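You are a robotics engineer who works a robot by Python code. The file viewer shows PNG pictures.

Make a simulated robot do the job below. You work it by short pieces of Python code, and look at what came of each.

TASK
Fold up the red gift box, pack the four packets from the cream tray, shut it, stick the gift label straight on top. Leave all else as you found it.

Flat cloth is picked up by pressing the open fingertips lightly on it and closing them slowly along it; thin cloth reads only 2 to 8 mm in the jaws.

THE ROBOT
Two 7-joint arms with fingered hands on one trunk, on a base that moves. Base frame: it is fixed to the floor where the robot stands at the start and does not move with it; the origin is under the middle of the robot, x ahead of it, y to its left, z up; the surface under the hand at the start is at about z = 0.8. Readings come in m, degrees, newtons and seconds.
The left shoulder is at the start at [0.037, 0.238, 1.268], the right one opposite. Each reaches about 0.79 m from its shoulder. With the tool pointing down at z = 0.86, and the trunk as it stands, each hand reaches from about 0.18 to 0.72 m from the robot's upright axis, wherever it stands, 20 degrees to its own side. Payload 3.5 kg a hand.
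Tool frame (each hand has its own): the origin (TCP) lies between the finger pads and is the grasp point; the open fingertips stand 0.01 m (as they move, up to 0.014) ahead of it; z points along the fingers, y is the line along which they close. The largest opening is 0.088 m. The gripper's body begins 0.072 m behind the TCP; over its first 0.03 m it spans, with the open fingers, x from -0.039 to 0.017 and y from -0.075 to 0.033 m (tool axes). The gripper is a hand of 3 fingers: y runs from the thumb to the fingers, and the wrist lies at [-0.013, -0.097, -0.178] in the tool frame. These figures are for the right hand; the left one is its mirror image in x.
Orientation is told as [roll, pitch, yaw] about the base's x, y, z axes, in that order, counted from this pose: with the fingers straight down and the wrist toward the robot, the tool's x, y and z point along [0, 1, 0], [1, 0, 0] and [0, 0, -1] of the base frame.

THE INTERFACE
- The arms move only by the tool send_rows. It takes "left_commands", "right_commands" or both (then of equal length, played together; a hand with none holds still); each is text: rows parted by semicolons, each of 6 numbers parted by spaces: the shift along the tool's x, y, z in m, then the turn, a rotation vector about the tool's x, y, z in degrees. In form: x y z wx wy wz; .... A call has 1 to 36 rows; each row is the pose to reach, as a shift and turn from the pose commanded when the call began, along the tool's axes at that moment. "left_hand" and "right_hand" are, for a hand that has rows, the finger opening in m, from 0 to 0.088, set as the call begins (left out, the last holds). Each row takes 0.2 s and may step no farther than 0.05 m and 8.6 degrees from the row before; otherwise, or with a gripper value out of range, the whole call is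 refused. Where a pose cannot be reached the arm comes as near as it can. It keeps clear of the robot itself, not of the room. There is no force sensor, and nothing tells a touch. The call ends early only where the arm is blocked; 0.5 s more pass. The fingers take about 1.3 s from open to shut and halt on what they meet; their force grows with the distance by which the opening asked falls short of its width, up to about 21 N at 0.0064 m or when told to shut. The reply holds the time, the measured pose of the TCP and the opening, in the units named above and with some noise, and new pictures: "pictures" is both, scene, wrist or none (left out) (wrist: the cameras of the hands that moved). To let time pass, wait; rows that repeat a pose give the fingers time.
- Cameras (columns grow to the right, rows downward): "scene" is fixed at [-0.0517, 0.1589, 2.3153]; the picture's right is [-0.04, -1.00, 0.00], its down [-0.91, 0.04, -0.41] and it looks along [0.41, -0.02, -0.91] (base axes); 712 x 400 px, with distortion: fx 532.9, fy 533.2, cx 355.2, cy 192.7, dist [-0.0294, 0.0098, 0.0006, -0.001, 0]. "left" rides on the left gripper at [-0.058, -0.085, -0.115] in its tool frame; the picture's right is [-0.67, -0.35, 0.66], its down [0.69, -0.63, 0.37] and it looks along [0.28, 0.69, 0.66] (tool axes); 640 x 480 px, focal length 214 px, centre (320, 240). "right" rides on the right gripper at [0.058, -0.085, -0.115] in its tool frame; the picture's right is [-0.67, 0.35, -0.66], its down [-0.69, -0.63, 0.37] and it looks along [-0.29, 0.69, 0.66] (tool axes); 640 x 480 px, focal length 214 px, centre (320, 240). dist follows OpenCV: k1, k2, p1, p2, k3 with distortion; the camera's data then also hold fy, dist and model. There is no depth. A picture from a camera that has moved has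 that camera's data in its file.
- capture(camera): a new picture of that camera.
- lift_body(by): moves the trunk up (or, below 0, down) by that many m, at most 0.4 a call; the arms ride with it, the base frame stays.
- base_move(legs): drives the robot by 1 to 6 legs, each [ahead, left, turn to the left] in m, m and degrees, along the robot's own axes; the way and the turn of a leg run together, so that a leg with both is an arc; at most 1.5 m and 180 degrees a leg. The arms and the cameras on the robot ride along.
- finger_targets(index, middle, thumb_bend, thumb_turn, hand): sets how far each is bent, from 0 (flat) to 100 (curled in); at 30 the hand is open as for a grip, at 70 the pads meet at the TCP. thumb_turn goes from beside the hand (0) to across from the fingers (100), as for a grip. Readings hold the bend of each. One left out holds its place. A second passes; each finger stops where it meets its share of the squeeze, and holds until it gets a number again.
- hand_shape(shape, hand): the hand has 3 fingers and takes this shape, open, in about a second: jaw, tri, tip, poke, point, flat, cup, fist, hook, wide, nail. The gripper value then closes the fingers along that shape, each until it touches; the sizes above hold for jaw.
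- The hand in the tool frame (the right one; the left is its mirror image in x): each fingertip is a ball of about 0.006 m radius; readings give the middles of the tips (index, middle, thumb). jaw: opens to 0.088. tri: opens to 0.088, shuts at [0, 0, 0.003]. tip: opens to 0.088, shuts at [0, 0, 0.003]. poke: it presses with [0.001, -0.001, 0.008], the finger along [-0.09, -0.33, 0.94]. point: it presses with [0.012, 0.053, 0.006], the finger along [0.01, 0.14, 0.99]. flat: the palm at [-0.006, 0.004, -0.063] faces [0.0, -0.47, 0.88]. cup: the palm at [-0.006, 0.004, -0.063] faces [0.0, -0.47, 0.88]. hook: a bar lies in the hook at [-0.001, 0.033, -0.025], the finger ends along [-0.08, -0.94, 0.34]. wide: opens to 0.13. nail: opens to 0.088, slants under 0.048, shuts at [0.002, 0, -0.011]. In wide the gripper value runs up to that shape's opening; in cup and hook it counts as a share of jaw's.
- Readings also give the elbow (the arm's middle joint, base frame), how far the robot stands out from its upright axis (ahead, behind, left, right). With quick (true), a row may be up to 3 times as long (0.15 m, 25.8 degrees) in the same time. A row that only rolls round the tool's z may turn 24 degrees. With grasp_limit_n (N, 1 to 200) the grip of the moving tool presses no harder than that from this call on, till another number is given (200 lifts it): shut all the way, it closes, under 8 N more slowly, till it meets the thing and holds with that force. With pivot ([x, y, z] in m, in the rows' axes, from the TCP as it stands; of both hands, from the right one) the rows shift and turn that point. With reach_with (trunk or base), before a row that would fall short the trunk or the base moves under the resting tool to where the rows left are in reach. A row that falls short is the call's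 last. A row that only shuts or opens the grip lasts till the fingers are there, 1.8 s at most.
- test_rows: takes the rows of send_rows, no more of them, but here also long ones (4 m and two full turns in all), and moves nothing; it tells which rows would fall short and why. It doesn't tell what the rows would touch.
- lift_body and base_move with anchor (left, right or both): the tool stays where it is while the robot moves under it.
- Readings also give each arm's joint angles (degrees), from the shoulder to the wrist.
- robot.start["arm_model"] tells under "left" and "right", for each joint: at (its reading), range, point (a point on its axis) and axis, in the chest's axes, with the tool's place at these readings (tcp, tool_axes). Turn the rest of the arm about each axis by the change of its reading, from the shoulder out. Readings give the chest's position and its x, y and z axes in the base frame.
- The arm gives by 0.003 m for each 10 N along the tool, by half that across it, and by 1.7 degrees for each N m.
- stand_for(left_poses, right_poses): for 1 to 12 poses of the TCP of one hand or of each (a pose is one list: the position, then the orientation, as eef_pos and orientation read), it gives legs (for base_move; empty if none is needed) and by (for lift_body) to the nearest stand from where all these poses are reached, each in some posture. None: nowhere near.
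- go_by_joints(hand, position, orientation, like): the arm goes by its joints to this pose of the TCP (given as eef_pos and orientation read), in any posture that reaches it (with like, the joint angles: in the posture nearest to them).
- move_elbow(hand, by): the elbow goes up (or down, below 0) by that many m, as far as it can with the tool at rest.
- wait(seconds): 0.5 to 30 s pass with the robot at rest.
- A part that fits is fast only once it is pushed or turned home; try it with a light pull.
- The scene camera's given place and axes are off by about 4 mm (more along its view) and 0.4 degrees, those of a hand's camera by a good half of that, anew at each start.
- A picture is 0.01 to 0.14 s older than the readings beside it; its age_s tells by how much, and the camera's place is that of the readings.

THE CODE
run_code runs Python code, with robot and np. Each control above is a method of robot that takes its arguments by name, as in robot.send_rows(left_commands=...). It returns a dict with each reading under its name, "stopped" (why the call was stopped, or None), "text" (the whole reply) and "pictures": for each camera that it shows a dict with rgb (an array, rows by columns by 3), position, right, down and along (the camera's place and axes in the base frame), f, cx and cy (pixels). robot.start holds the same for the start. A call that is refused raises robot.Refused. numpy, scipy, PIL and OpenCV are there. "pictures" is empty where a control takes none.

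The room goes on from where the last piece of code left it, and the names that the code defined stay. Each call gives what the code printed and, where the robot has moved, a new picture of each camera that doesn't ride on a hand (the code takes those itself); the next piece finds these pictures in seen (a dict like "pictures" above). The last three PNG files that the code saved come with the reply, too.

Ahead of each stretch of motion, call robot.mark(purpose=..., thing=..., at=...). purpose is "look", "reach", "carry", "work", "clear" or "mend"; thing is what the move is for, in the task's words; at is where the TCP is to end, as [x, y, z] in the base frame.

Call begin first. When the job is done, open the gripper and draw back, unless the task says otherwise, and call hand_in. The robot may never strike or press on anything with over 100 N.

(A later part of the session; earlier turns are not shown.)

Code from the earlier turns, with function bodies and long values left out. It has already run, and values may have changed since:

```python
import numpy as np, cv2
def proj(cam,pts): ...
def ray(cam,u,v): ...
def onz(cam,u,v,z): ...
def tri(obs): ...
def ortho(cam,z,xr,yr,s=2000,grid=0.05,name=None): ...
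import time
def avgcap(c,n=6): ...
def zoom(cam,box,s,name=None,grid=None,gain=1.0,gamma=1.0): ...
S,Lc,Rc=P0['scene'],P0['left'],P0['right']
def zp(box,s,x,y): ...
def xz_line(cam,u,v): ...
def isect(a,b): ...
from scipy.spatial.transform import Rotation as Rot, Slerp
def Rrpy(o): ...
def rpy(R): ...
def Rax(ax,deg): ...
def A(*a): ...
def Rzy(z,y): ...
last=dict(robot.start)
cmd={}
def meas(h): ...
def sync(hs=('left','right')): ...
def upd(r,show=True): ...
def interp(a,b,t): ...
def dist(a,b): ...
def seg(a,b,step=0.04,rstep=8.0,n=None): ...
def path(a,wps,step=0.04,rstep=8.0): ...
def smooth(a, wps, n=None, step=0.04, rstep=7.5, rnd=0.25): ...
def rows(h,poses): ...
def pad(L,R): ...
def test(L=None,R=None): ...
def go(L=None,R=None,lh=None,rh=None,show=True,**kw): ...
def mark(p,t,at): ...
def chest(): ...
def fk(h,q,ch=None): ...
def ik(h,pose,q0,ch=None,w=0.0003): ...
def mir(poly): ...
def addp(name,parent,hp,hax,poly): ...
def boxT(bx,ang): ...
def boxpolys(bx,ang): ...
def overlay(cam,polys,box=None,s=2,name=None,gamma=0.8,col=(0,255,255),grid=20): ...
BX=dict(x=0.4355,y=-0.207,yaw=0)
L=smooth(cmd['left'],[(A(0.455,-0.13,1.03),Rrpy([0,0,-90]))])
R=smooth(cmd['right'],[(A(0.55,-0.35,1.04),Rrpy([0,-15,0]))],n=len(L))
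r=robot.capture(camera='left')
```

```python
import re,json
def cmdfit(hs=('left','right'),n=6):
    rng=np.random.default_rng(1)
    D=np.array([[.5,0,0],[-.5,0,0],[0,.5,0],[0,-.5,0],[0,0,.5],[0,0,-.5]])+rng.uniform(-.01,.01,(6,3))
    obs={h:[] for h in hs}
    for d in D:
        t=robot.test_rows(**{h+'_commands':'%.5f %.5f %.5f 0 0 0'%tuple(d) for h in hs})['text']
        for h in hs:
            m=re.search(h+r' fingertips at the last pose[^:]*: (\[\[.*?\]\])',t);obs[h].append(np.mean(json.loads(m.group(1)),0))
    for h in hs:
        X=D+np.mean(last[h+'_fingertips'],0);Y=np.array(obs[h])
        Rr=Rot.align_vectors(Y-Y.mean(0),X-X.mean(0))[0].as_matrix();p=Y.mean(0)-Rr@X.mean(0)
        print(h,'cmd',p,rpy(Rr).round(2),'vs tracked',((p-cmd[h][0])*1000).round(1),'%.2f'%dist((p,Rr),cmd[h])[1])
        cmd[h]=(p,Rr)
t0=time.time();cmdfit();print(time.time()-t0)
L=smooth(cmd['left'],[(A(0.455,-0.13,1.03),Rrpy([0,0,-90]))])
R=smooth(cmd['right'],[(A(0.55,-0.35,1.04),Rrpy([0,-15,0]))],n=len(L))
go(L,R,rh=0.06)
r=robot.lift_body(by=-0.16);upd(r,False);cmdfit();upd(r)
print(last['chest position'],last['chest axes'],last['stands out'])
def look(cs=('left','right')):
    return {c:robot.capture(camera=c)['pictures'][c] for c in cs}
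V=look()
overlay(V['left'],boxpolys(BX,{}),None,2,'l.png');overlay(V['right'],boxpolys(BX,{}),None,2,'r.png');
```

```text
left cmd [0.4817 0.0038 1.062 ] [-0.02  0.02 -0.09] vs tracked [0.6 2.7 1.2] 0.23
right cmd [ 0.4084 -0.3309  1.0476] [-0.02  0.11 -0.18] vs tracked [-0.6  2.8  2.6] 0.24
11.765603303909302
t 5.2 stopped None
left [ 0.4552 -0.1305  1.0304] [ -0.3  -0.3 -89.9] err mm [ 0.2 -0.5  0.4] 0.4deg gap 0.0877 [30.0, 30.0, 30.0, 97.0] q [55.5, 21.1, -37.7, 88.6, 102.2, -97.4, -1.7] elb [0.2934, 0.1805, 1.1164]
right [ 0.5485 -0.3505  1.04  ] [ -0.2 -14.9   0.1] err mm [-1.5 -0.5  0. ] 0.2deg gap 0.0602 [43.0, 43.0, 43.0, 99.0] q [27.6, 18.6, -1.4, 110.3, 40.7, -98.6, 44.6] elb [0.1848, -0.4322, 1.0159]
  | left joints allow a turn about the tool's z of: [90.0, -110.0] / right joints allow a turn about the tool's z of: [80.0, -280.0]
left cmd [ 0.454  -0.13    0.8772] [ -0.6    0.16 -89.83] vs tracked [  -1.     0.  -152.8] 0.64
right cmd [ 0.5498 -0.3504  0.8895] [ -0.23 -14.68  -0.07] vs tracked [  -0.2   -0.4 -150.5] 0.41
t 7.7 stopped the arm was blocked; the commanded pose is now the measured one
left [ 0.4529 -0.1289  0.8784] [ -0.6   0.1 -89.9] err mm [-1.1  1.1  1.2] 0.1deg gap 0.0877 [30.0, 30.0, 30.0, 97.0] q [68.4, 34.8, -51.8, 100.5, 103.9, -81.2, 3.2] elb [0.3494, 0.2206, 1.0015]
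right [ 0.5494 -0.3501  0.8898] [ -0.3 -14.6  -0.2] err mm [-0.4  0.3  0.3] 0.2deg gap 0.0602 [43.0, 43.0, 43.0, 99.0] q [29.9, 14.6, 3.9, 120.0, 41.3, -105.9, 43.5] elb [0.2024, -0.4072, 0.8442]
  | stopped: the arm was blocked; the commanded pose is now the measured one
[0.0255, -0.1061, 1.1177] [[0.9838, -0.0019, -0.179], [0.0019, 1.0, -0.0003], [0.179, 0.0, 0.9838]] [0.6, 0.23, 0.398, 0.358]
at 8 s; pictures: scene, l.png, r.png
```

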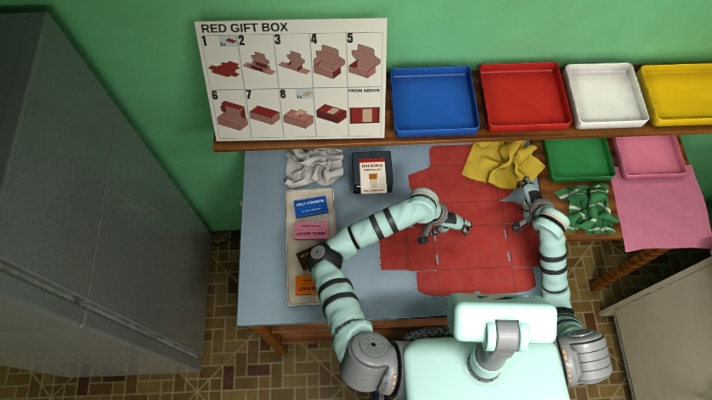

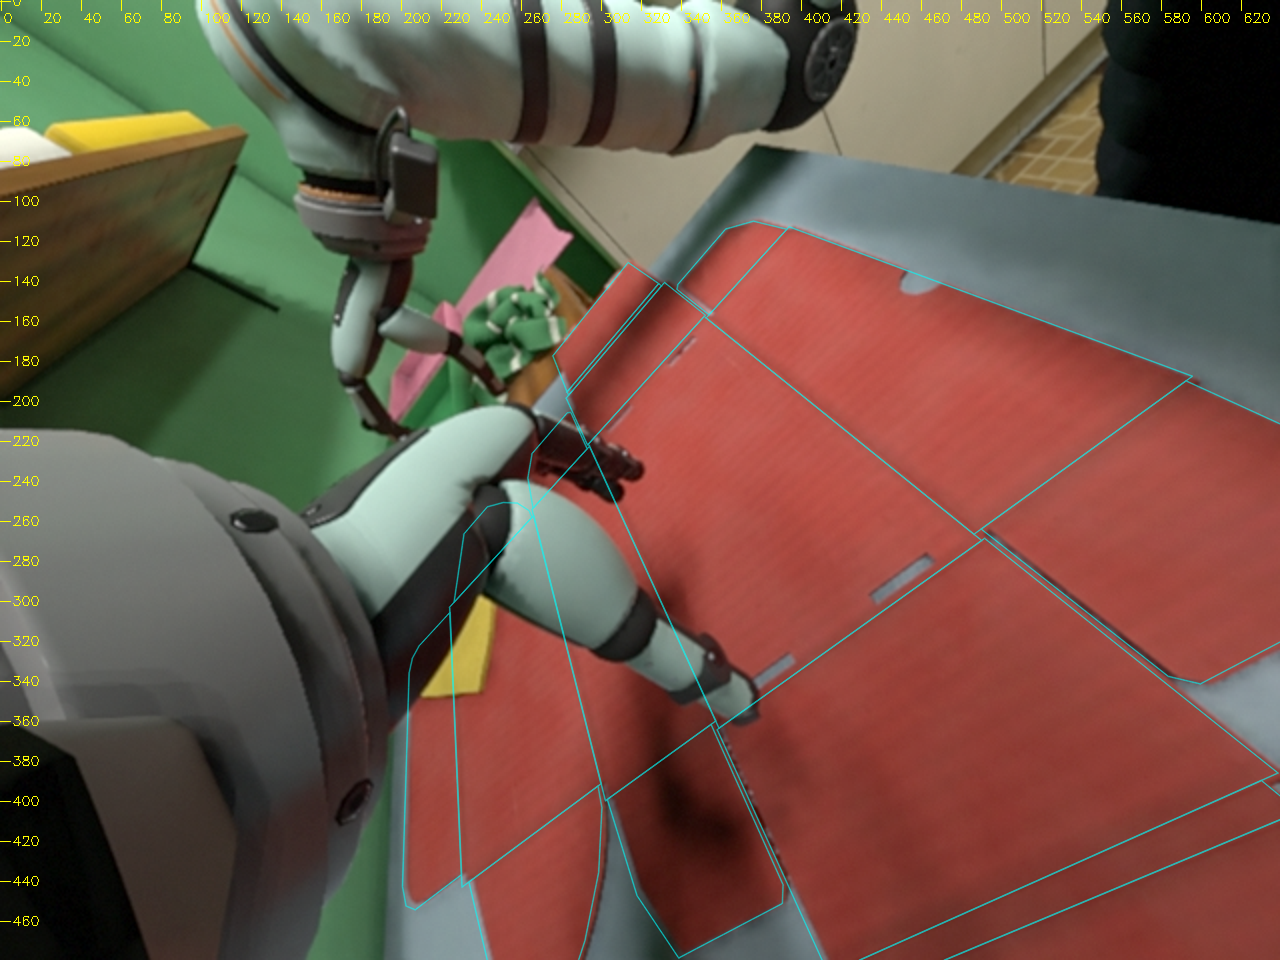

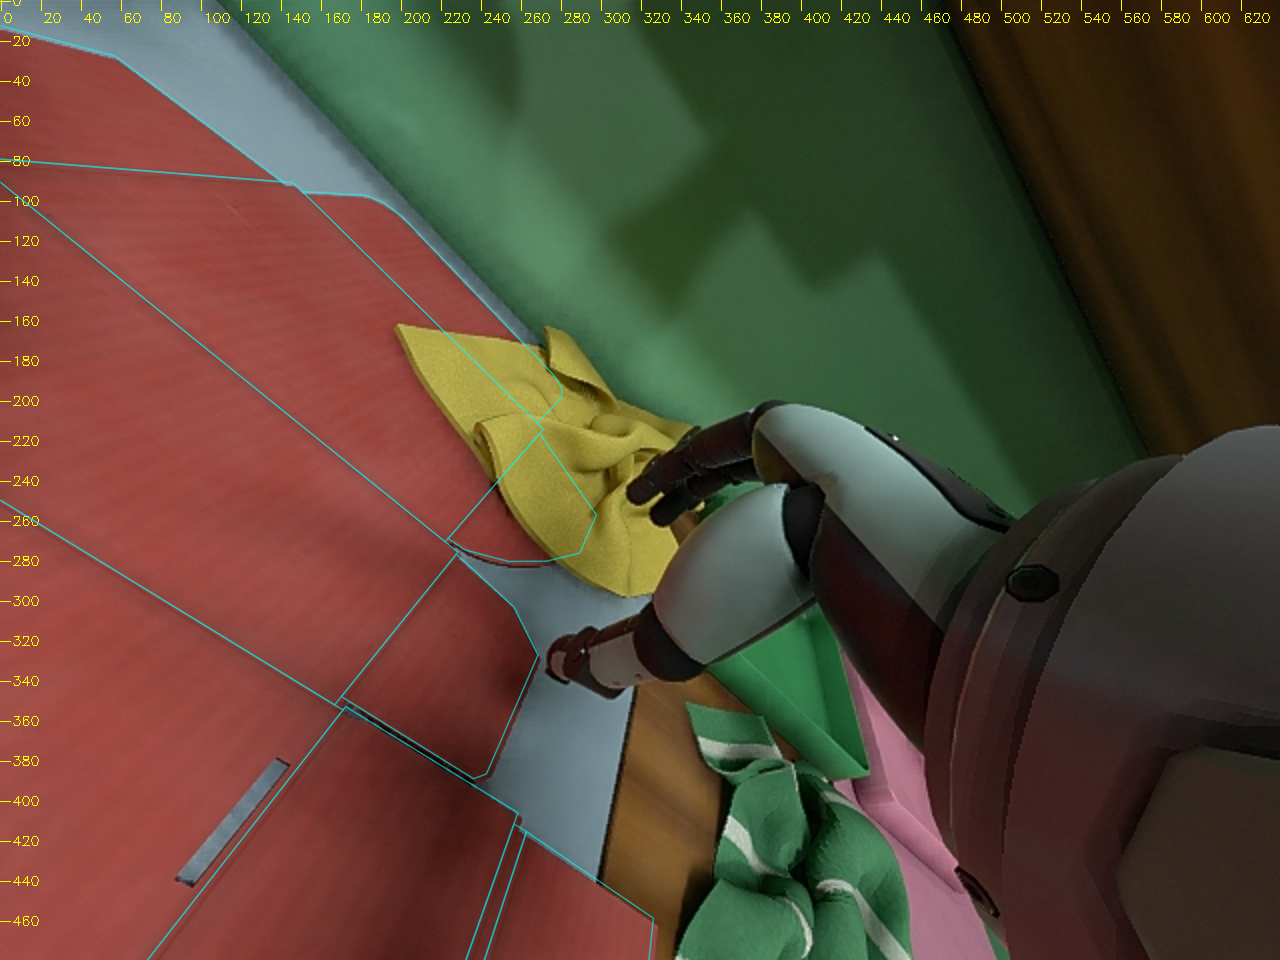

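```python
mark('mend','right elbow off the table edge',cmd['right'][0])
r=robot.move_elbow(hand='right',by=0.11);upd(r)
V2=look(['right'])
zoom(V2['right'],(180,140,380,320),7,'r.png',20)
ortho(V2['right'],0.815,(0.58,0.84),(-0.5,-0.18),4000,grid=0.02,name='l.png')
ortho(S,0.815,(0.58,0.84),(-0.5,-0.18),4000,grid=0.02,name='a.png');
```

```text
t 8.4 stopped stopped (right hand): the arm was blocked; the commanded pose is now the measured one
left [ 0.4533 -0.1286  0.8779] [ -0.7   0.1 -89.9] err mm [-0.7  1.4  0.7] 0.1deg gap 0.0877 [30.0, 30.0, 30.0, 97.0] q [68.3, 34.8, -51.8, 100.5, 103.9, -81.2, 3.1] elb [0.3494, 0.2206, 1.0015]
right [ 0.5496 -0.3499  0.8897] [ -0.3 -14.5  -0.2] err mm [-0.2  0.5  0.2] 0.2deg gap 0.0602 [43.0, 43.0, 43.0, 99.0] q [29.8, 14.8, 3.8, 120.0, 41.4, -105.9, 43.7] elb [0.2013, -0.4122, 0.8446]
  | right hand out of reach, approached as far as the arm can: row 1 / stopped (right hand): the arm was blocked; the commanded pose is now the measured one
at 8 s; pictures: scene, r.png, l.png, a.png
```

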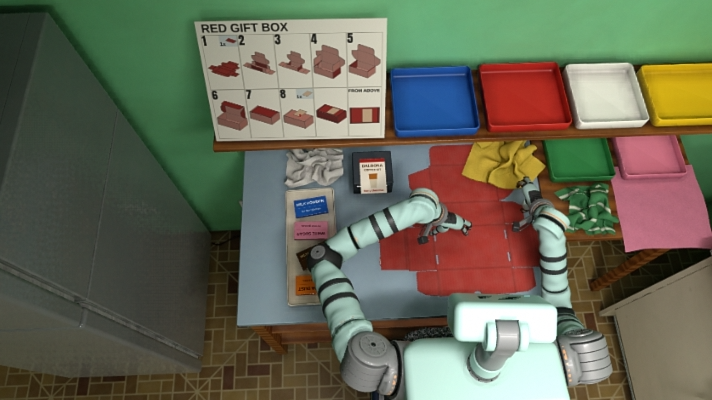

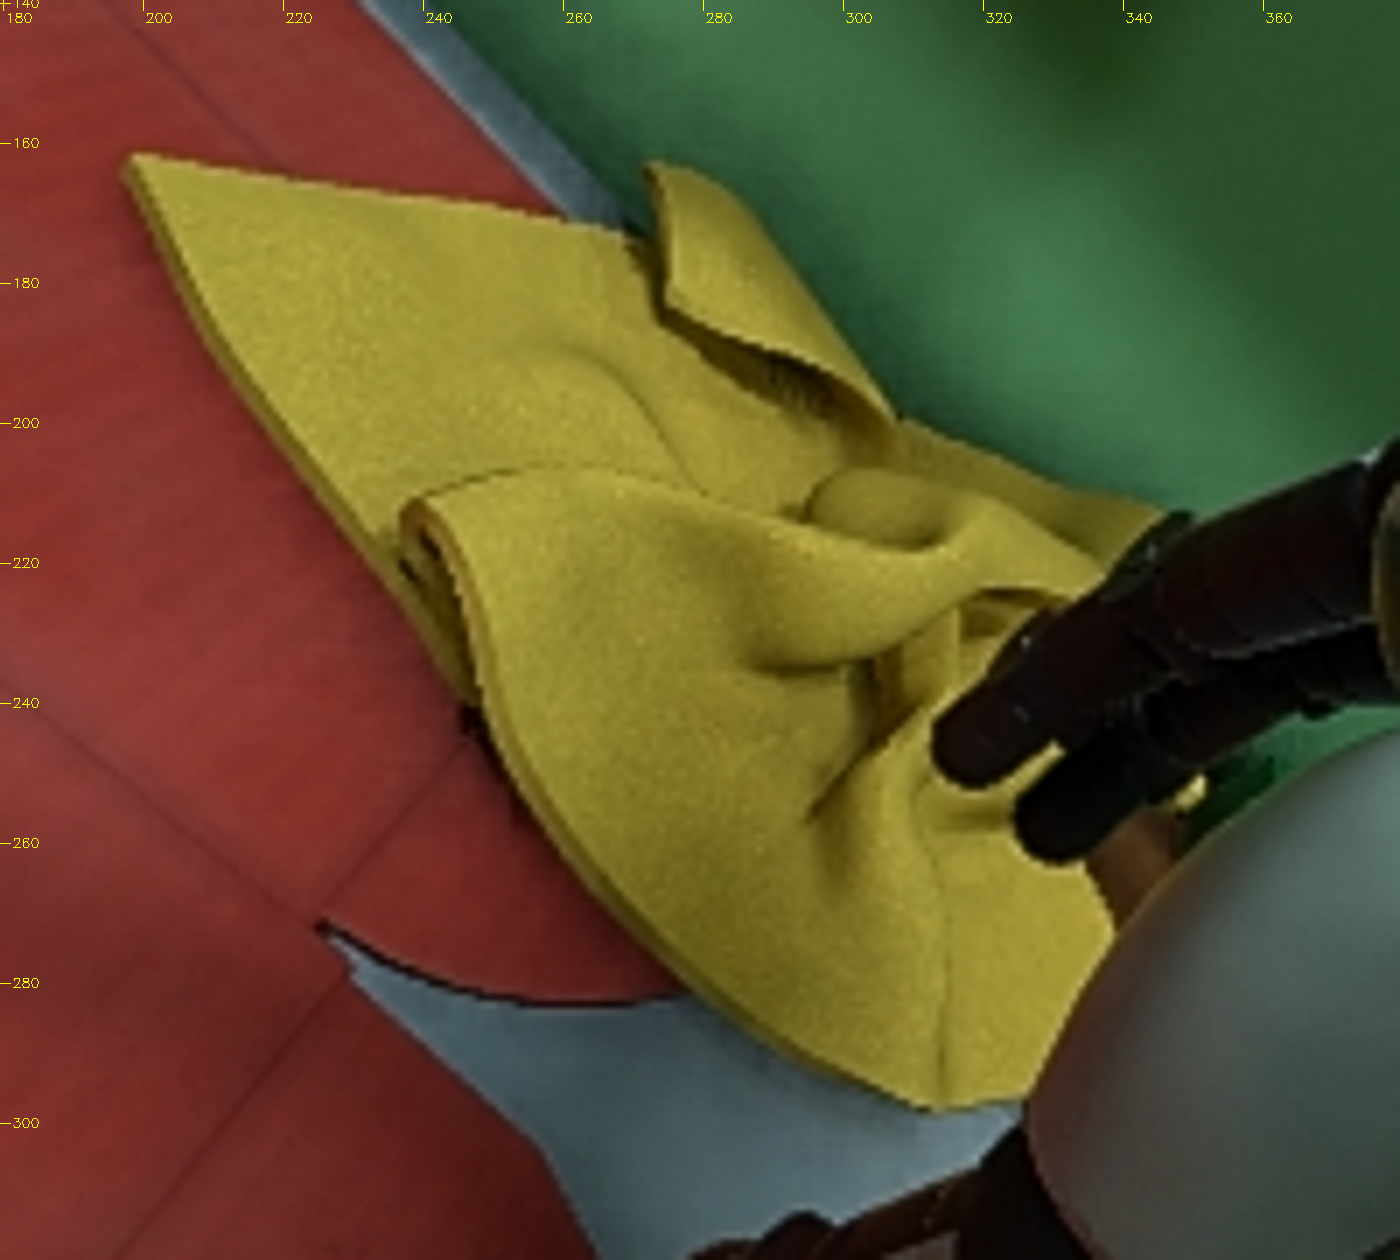

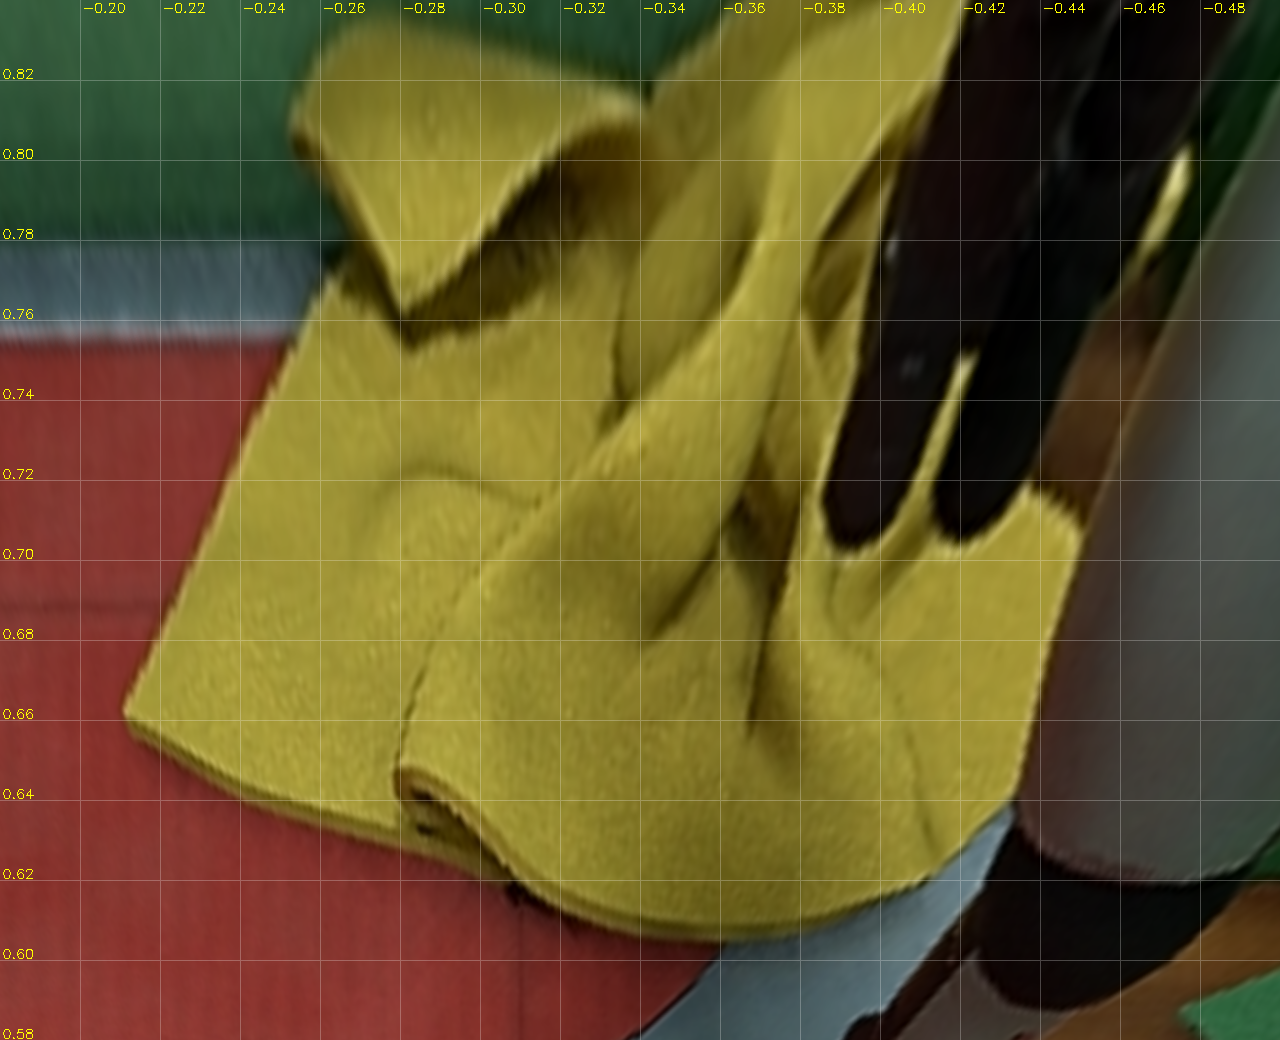

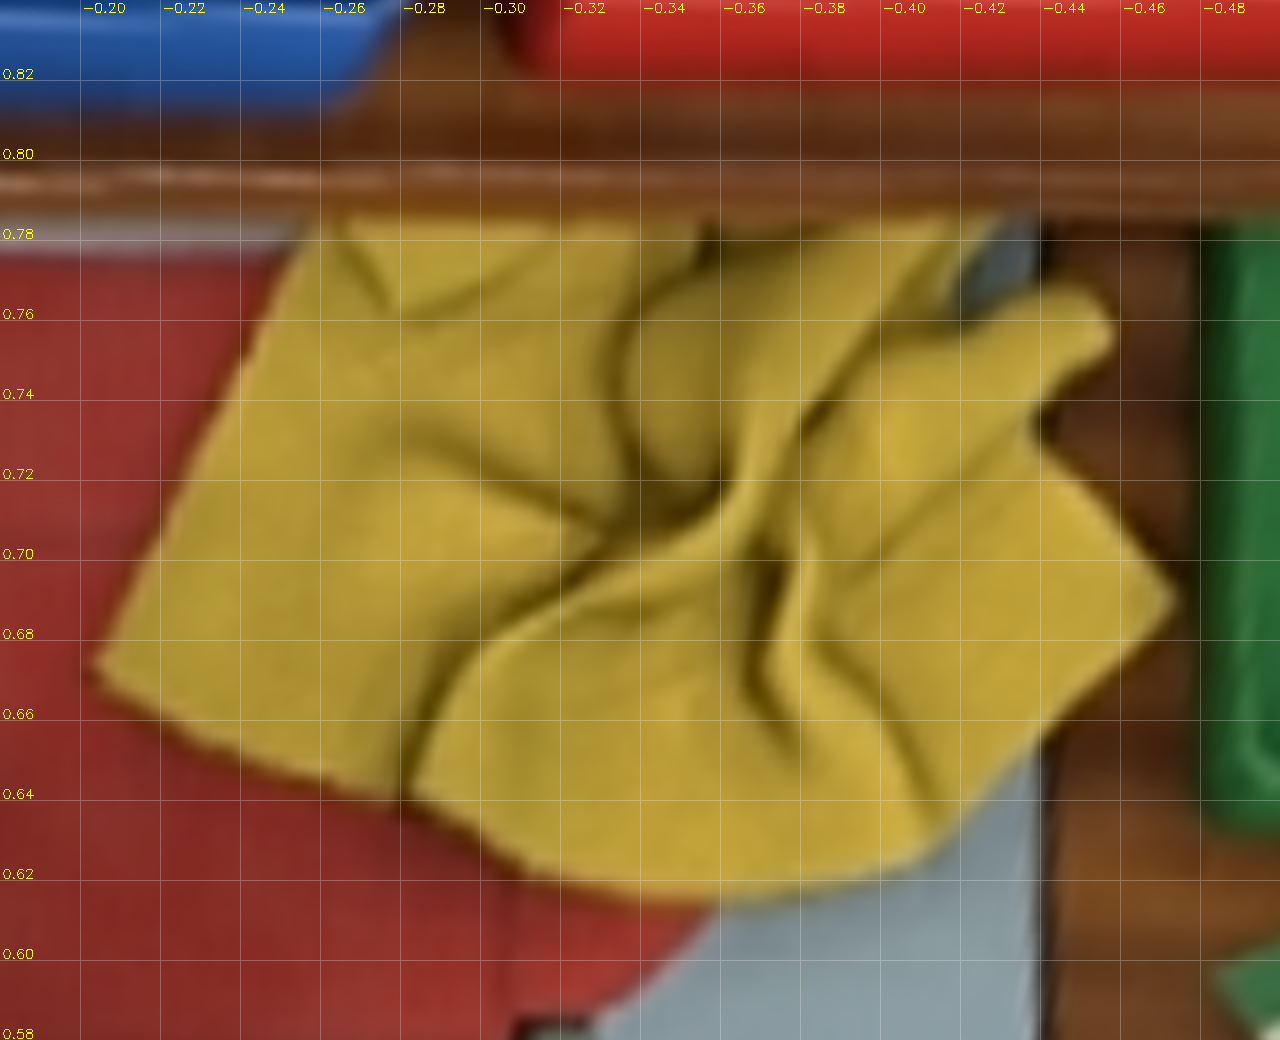

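```python
mark('mend','right elbow off the table edge',cmd['right'][0]+[0,0,0.02])
r=robot.lift_body(by=0.02);upd(r,False);sync();upd(r)
if not r['stopped']:
    r=robot.move_elbow(hand='right',by=0.10);upd(r)
print(last['chest position'])
```

```text
t 9.4 stopped None
left [ 0.4547 -0.1289  0.8979] [ -0.7   0.3 -89.8] err mm [0. 0. 0.] 0.0deg gap 0.0877 [30.0, 30.0, 30.0, 97.0] q [72.9, 37.8, -60.1, 98.8, 106.4, -72.2, -0.6] elb [0.3486, 0.2281, 1.0568]
right [ 0.5486 -0.352   0.9086] [ -0.2 -14.6  -0.1] err mm [0. 0. 0.] 0.0deg gap 0.0602 [43.0, 43.0, 43.0, 99.0] q [29.6, 9.0, 7.3, 118.3, 38.3, -105.2, 37.3] elb [0.1977, -0.38, 0.8638]
t 10.7 stopped None
left [ 0.4543 -0.1303  0.8983] [ -0.6   0.3 -89.8] err mm [-0.4 -1.4  0.4] 0.1deg gap 0.0877 [30.0, 30.0, 30.0, 97.0] q [72.8, 37.7, -60.1, 98.9, 106.2, -72.1, -0.6] elb [0.3486, 0.2281, 1.0568]
right [ 0.5484 -0.3517  0.909 ] [ -0.2 -14.8  -0.1] err mm [-0.2  0.3  0.4] 0.2deg gap 0.0602 [43.0, 43.0, 43.0, 99.0] q [33.6, 47.3, -20.1, 118.6, 49.4, -91.9, 71.3] elb [0.2081, -0.5429, 0.9575]
[0.0194, -0.1067, 1.1374]
at 11 s; pictures: scene
```

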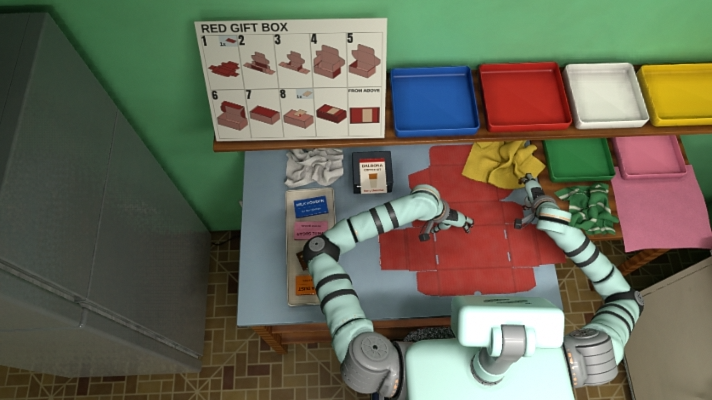

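```python
def predict(h,poses,ch=None,every=1,q=None,verbose=True):
    q=A(*last[h+'_joint angles']) if q is None else q;out=[]
    for i,p in enumerate(poses):
        q,e,pts=ik(h,p,q,ch);out.append((q,e,pts))
    E=np.array([o[2][3] for o in out]);W=np.array([o[2][5] for o in out])
    if verbose: print(h,'max err %.1fmm %.1fdeg'%(max(o[1][0] for o in out)*1000,max(o[1][1] for o in out)),'elbow z min %.3f'%E[:,2].min(),'end',E[-1].round(3),'wrist z',W[:,2].min().round(3),W[:,2].max().round(3),'q',q.round(0))
    return out
cmdfit()
Rl=Rrpy([0,0,-90]);Rr_=Rrpy([0,-8,0])
R=smooth(cmd['right'],[(A(0.66,-0.344,0.895),Rrpy([0,-12,0])),(A(0.70,-0.342,0.87),Rr_),(A(0.70,-0.342,0.819),Rr_)],step=0.03)
L=smooth(cmd['left'],[(A(0.455,-0.207,0.85),Rl),(A(0.455,-0.207,0.816),Rl)],n=len(R))
predict('right',R);predict('left',L);print(test(L,R))
```

```text
left cmd [ 0.4541 -0.1293  0.8977] [ -0.55   0.11 -89.79] vs tracked [-0.6 -0.4 -0.2] 0.24
right cmd [ 0.5499 -0.3502  0.9095] [ -0.26 -14.62  -0.08] vs tracked [1.3 1.8 0.9] 0.06
right max err 0.0mm 0.0deg elbow z min 0.957 end [ 0.308 -0.45   0.979] wrist z 0.982 1.056 q [ 55.  32. -30.  64.  44. -63.  47.]
left max err 0.0mm 0.0deg elbow z min 1.008 end [0.348 0.15  1.008] wrist z 0.994 1.07 q [ 70.  21. -65.  82.  95. -65.  -7.]
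every row is in reach
left fingertips at the last pose, as now bent (base frame): [[0.45, -0.256, 0.814], [0.464, -0.257, 0.813], [0.455, -0.157, 0.815]]
right fingertips at the last pose, as now bent (base frame): [[0.736, -0.337, 0.82], [0.736, -0.351, 0.821], [0.665, -0.342, 0.812]]
at 11 s; pictures: scene
```

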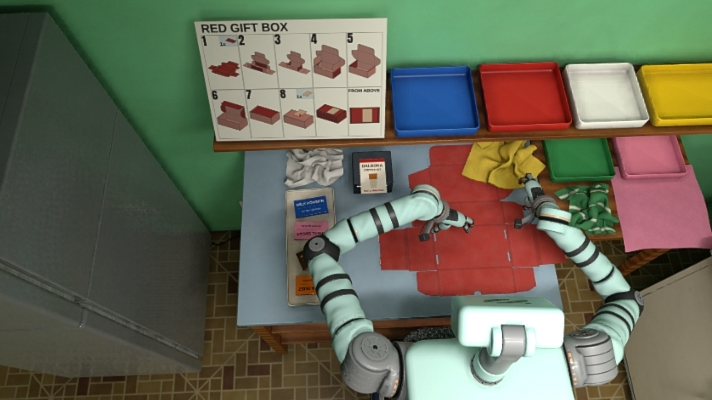

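```python
mark('reach','yellow cloth lying on the red gift box',R[-1][0])
go(L,R)
go(R=[cmd['right']],rh=0.0,grasp_limit_n=8)
V=look()
overlay(V['left'],boxpolys(BX,{}),None,2,'l.png');zoom(V['right'],(0,0,640,480),2,'r.png',gamma=0.7);
print(last['right_fingertips'],last['left_fingertips'])
```

```text
t 12.7 stopped None
left [ 0.457  -0.2077  0.8163] [ -0.1   0.  -89.9] err mm [ 2.  -0.7  0.3] 0.1deg gap 0.0877 [30.0, 30.0, 30.0, 97.0] q [69.7, 21.0, -64.9, 82.2, 94.6, -64.7, -6.0] elb [0.3453, 0.151, 1.0086]
right [ 0.7009 -0.3412  0.8209] [-0.3 -8.   0.2] err mm [0.9 0.8 1.9] 0.3deg gap 0.0596 [43.0, 43.0, 44.0, 99.0] q [55.0, 32.2, -29.5, 64.4, 44.2, -63.7, 46.5] elb [0.3061, -0.4492, 0.9774]
  | left joints allow a turn about the tool's z of: [70.0, -130.0] / right joints allow a turn about the tool's z of: [70.0, -60.0]
t 13.5 stopped None
left [ 0.4575 -0.2076  0.8163] [ -0.1   0.  -89.9] err mm [ 2.5 -0.6  0.3] 0.1deg gap 0.0877 [30.0, 30.0, 30.0, 97.0] q [69.8, 21.0, -64.9, 82.2, 94.6, -64.7, -6.0] elb [0.3453, 0.151, 1.0086]
right [ 0.701  -0.3409  0.8204] [-0.3 -8.   0.2] err mm [1.  1.1 1.4] 0.3deg gap 0.0502 [47.0, 48.0, 47.0, 100.0] q [55.1, 32.2, -29.5, 64.3, 44.3, -63.8, 46.5] elb [0.3061, -0.4492, 0.9774]
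  | right joints allow a turn about the tool's z of: [70.0, -60.0]
[[0.0055, 0.0297, 0.0037], [-0.0094, 0.0309, 0.0026], [0.0004, -0.0321, 0.0022]] [[-0.0049, 0.0487, 0.0018], [0.009, 0.0493, 0.0032], [0.0, -0.05, 0.0004]]
at 14 s; pictures: scene, l.png, r.png
```

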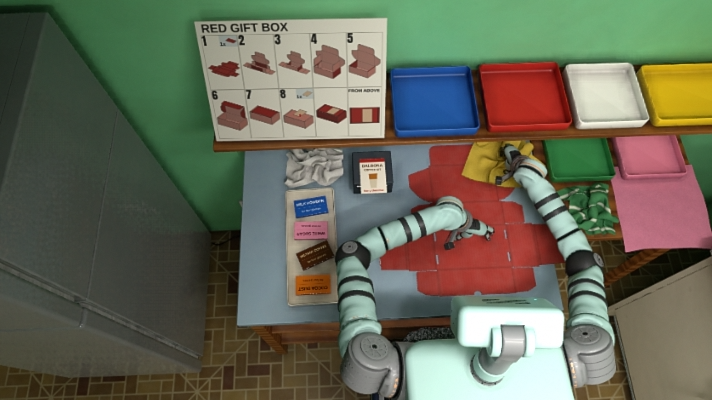

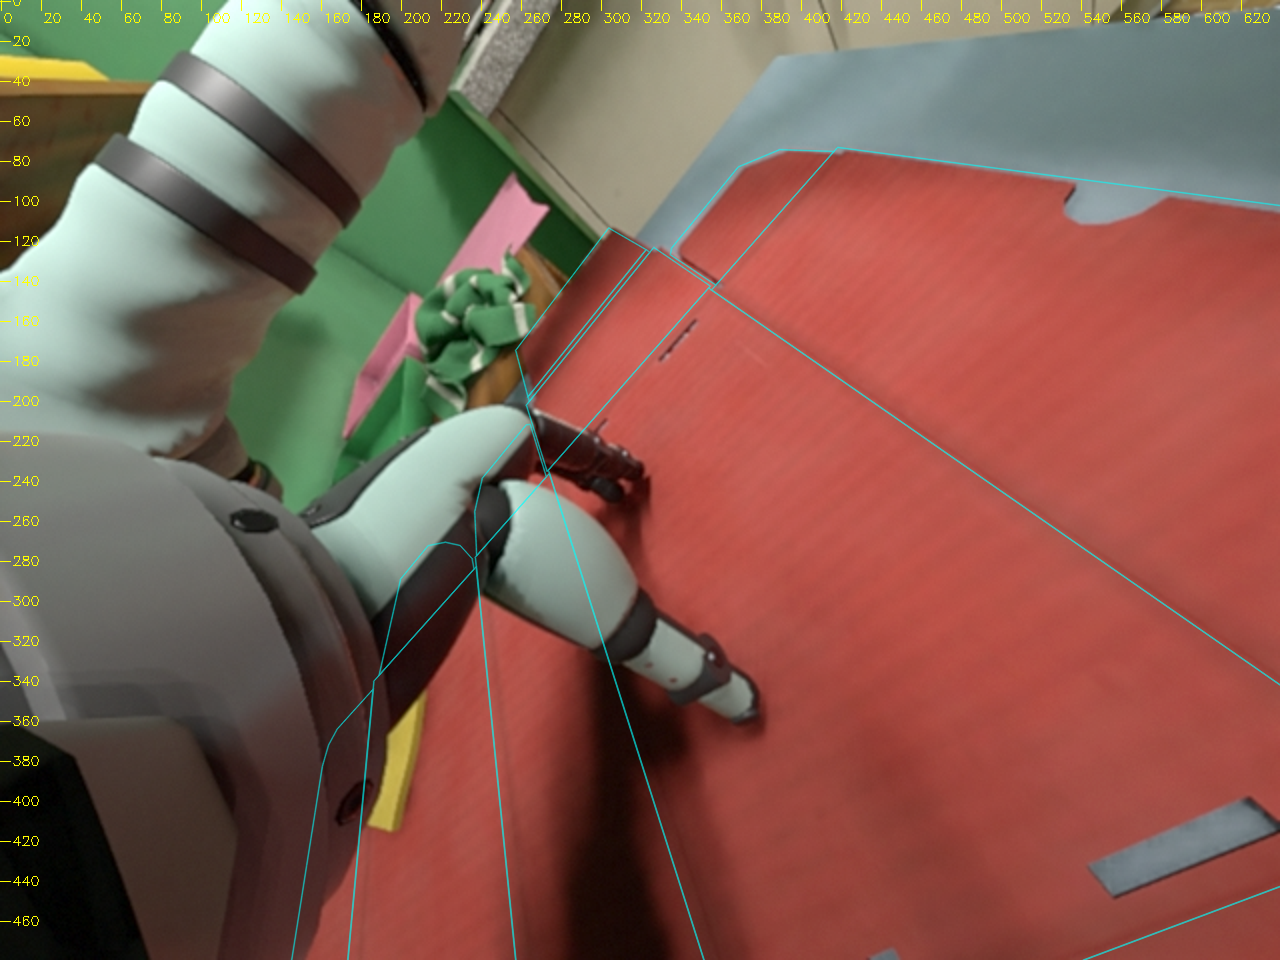

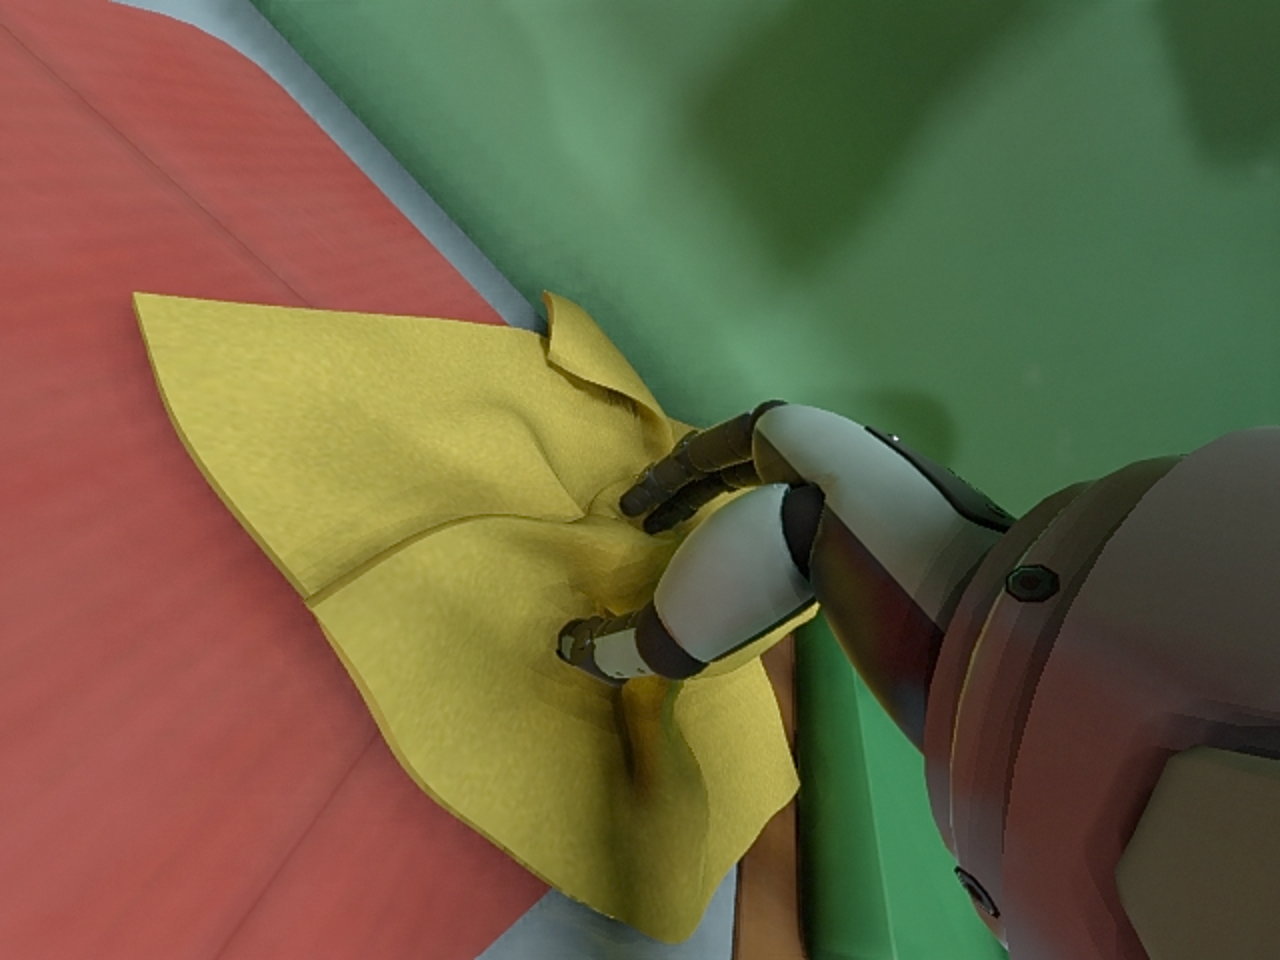

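```python
p=cmd['right'][0]
mark('reach','yellow cloth lying on the red gift box',p+[0,0,0.003])
go(R=[(p+[0,0,0.003],Rr_)]*5,rh=0.0,grasp_limit_n=200)
V=look(['right']);zoom(V['right'],(0,0,640,480),2,'r.png',gamma=0.7);
print(last['right_fingertips'])
```

```text
t 15.6 stopped None
left [ 0.4572 -0.2065  0.8156] [ -0.1   0.  -89.9] err mm [ 2.2  0.5 -0.4] 0.1deg gap 0.0877 [30.0, 30.0, 30.0, 97.0] q [69.8, 21.1, -64.9, 82.3, 94.5, -64.7, -5.9] elb [0.3453, 0.151, 1.0086]
right [ 0.7001 -0.3412  0.822 ] [-0.2 -8.   0.2] err mm [0.1 0.8 0. ] 0.3deg gap 0.0049 [67.0, 68.0, 57.0, 100.0] q [55.0, 32.4, -29.3, 64.9, 44.4, -64.2, 46.8] elb [0.3075, -0.4525, 0.9813]
  | right joints allow a turn about the tool's z of: [70.0, -60.0]
[[0.0041, 0.0035, 0.0044], [-0.0101, 0.0058, 0.0051], [-0.0008, -0.0232, 0.0027]]
at 16 s; pictures: scene, r.png
```

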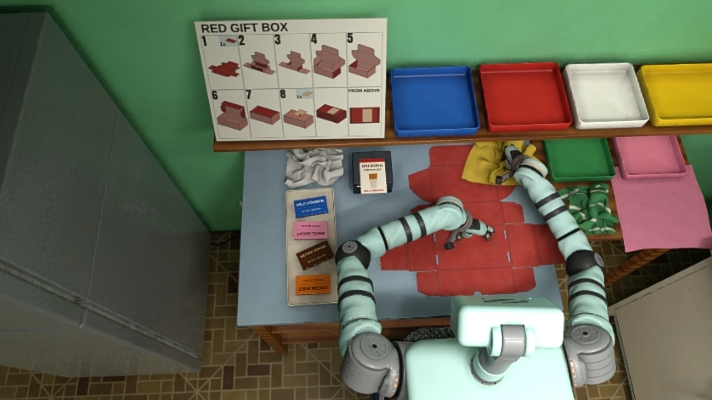

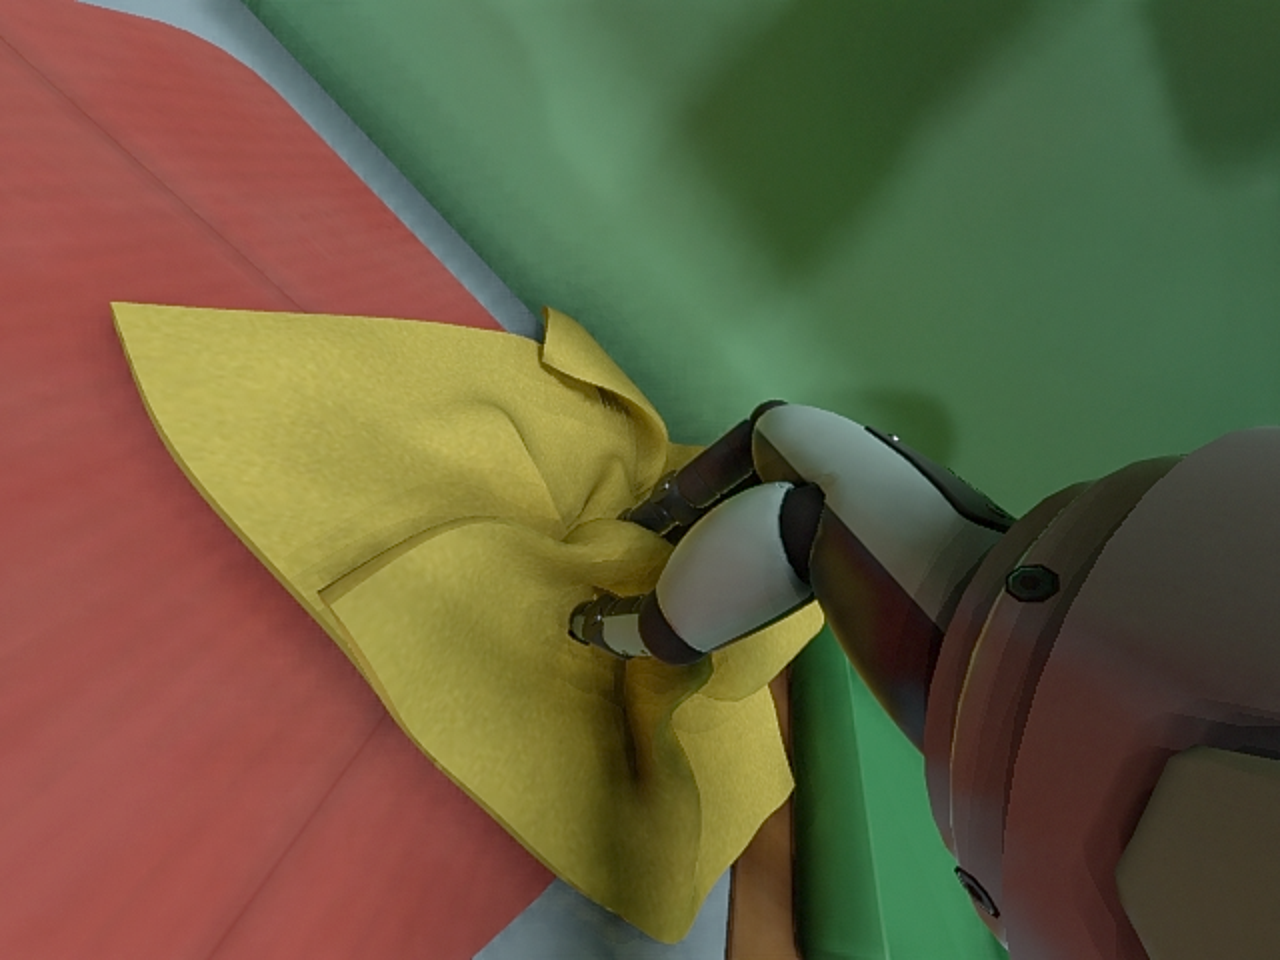

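```python
R=smooth(cmd['right'],[(A(0.702,-0.344,0.85),Rrpy([0,-12,0])),(A(0.712,-0.355,0.895),Rrpy([0,-25,0]))],step=0.015)
L=seg(cmd['left'],(A(0.455,-0.207,0.8085),Rl),n=len(R))
mark('carry','yellow cloth, lifted off the red gift box',R[-1][0])
go(L,R)
V=look();zoom(V['right'],(0,0,640,480),2,'r.png',gamma=0.7);overlay(V['left'],boxpolys(BX,{}),None,2,'l.png')
print(last['right_fingertips'],last['left_fingertips'])
```

```text
t 17.9 stopped None
left [ 0.4557 -0.2074  0.8108] [  0.   -0.8 -89.7] err mm [ 0.7 -0.4  2.3] 0.9deg gap 0.0876 [30.0, 30.0, 30.0, 97.0] q [68.9, 21.1, -64.8, 82.5, 93.6, -63.7, -6.5] elb [0.3429, 0.1509, 1.0029]
right [ 0.7119 -0.3558  0.8947] [  0.1 -24.9   0.1] err mm [-0.1 -0.8 -0.3] 0.2deg gap 0.0013 [69.0, 68.0, 61.0, 100.0] q [50.4, 37.8, -26.4, 79.1, 31.9, -57.1, 53.0] elb [0.2845, -0.485, 0.977]
  | left joints allow a turn about the tool's z of: [70.0, -120.0] / right joints allow a turn about the tool's z of: [110.0, -30.0]
[[0.0056, 0.0036, 0.004], [-0.0093, 0.0062, 0.0052], [-0.0013, -0.0159, 0.0025]] [[-0.0049, 0.0487, 0.0018], [0.0102, 0.0498, 0.0028], [0.0, -0.05, 0.0004]]
at 18 s; pictures: scene, r.png, l.png
```

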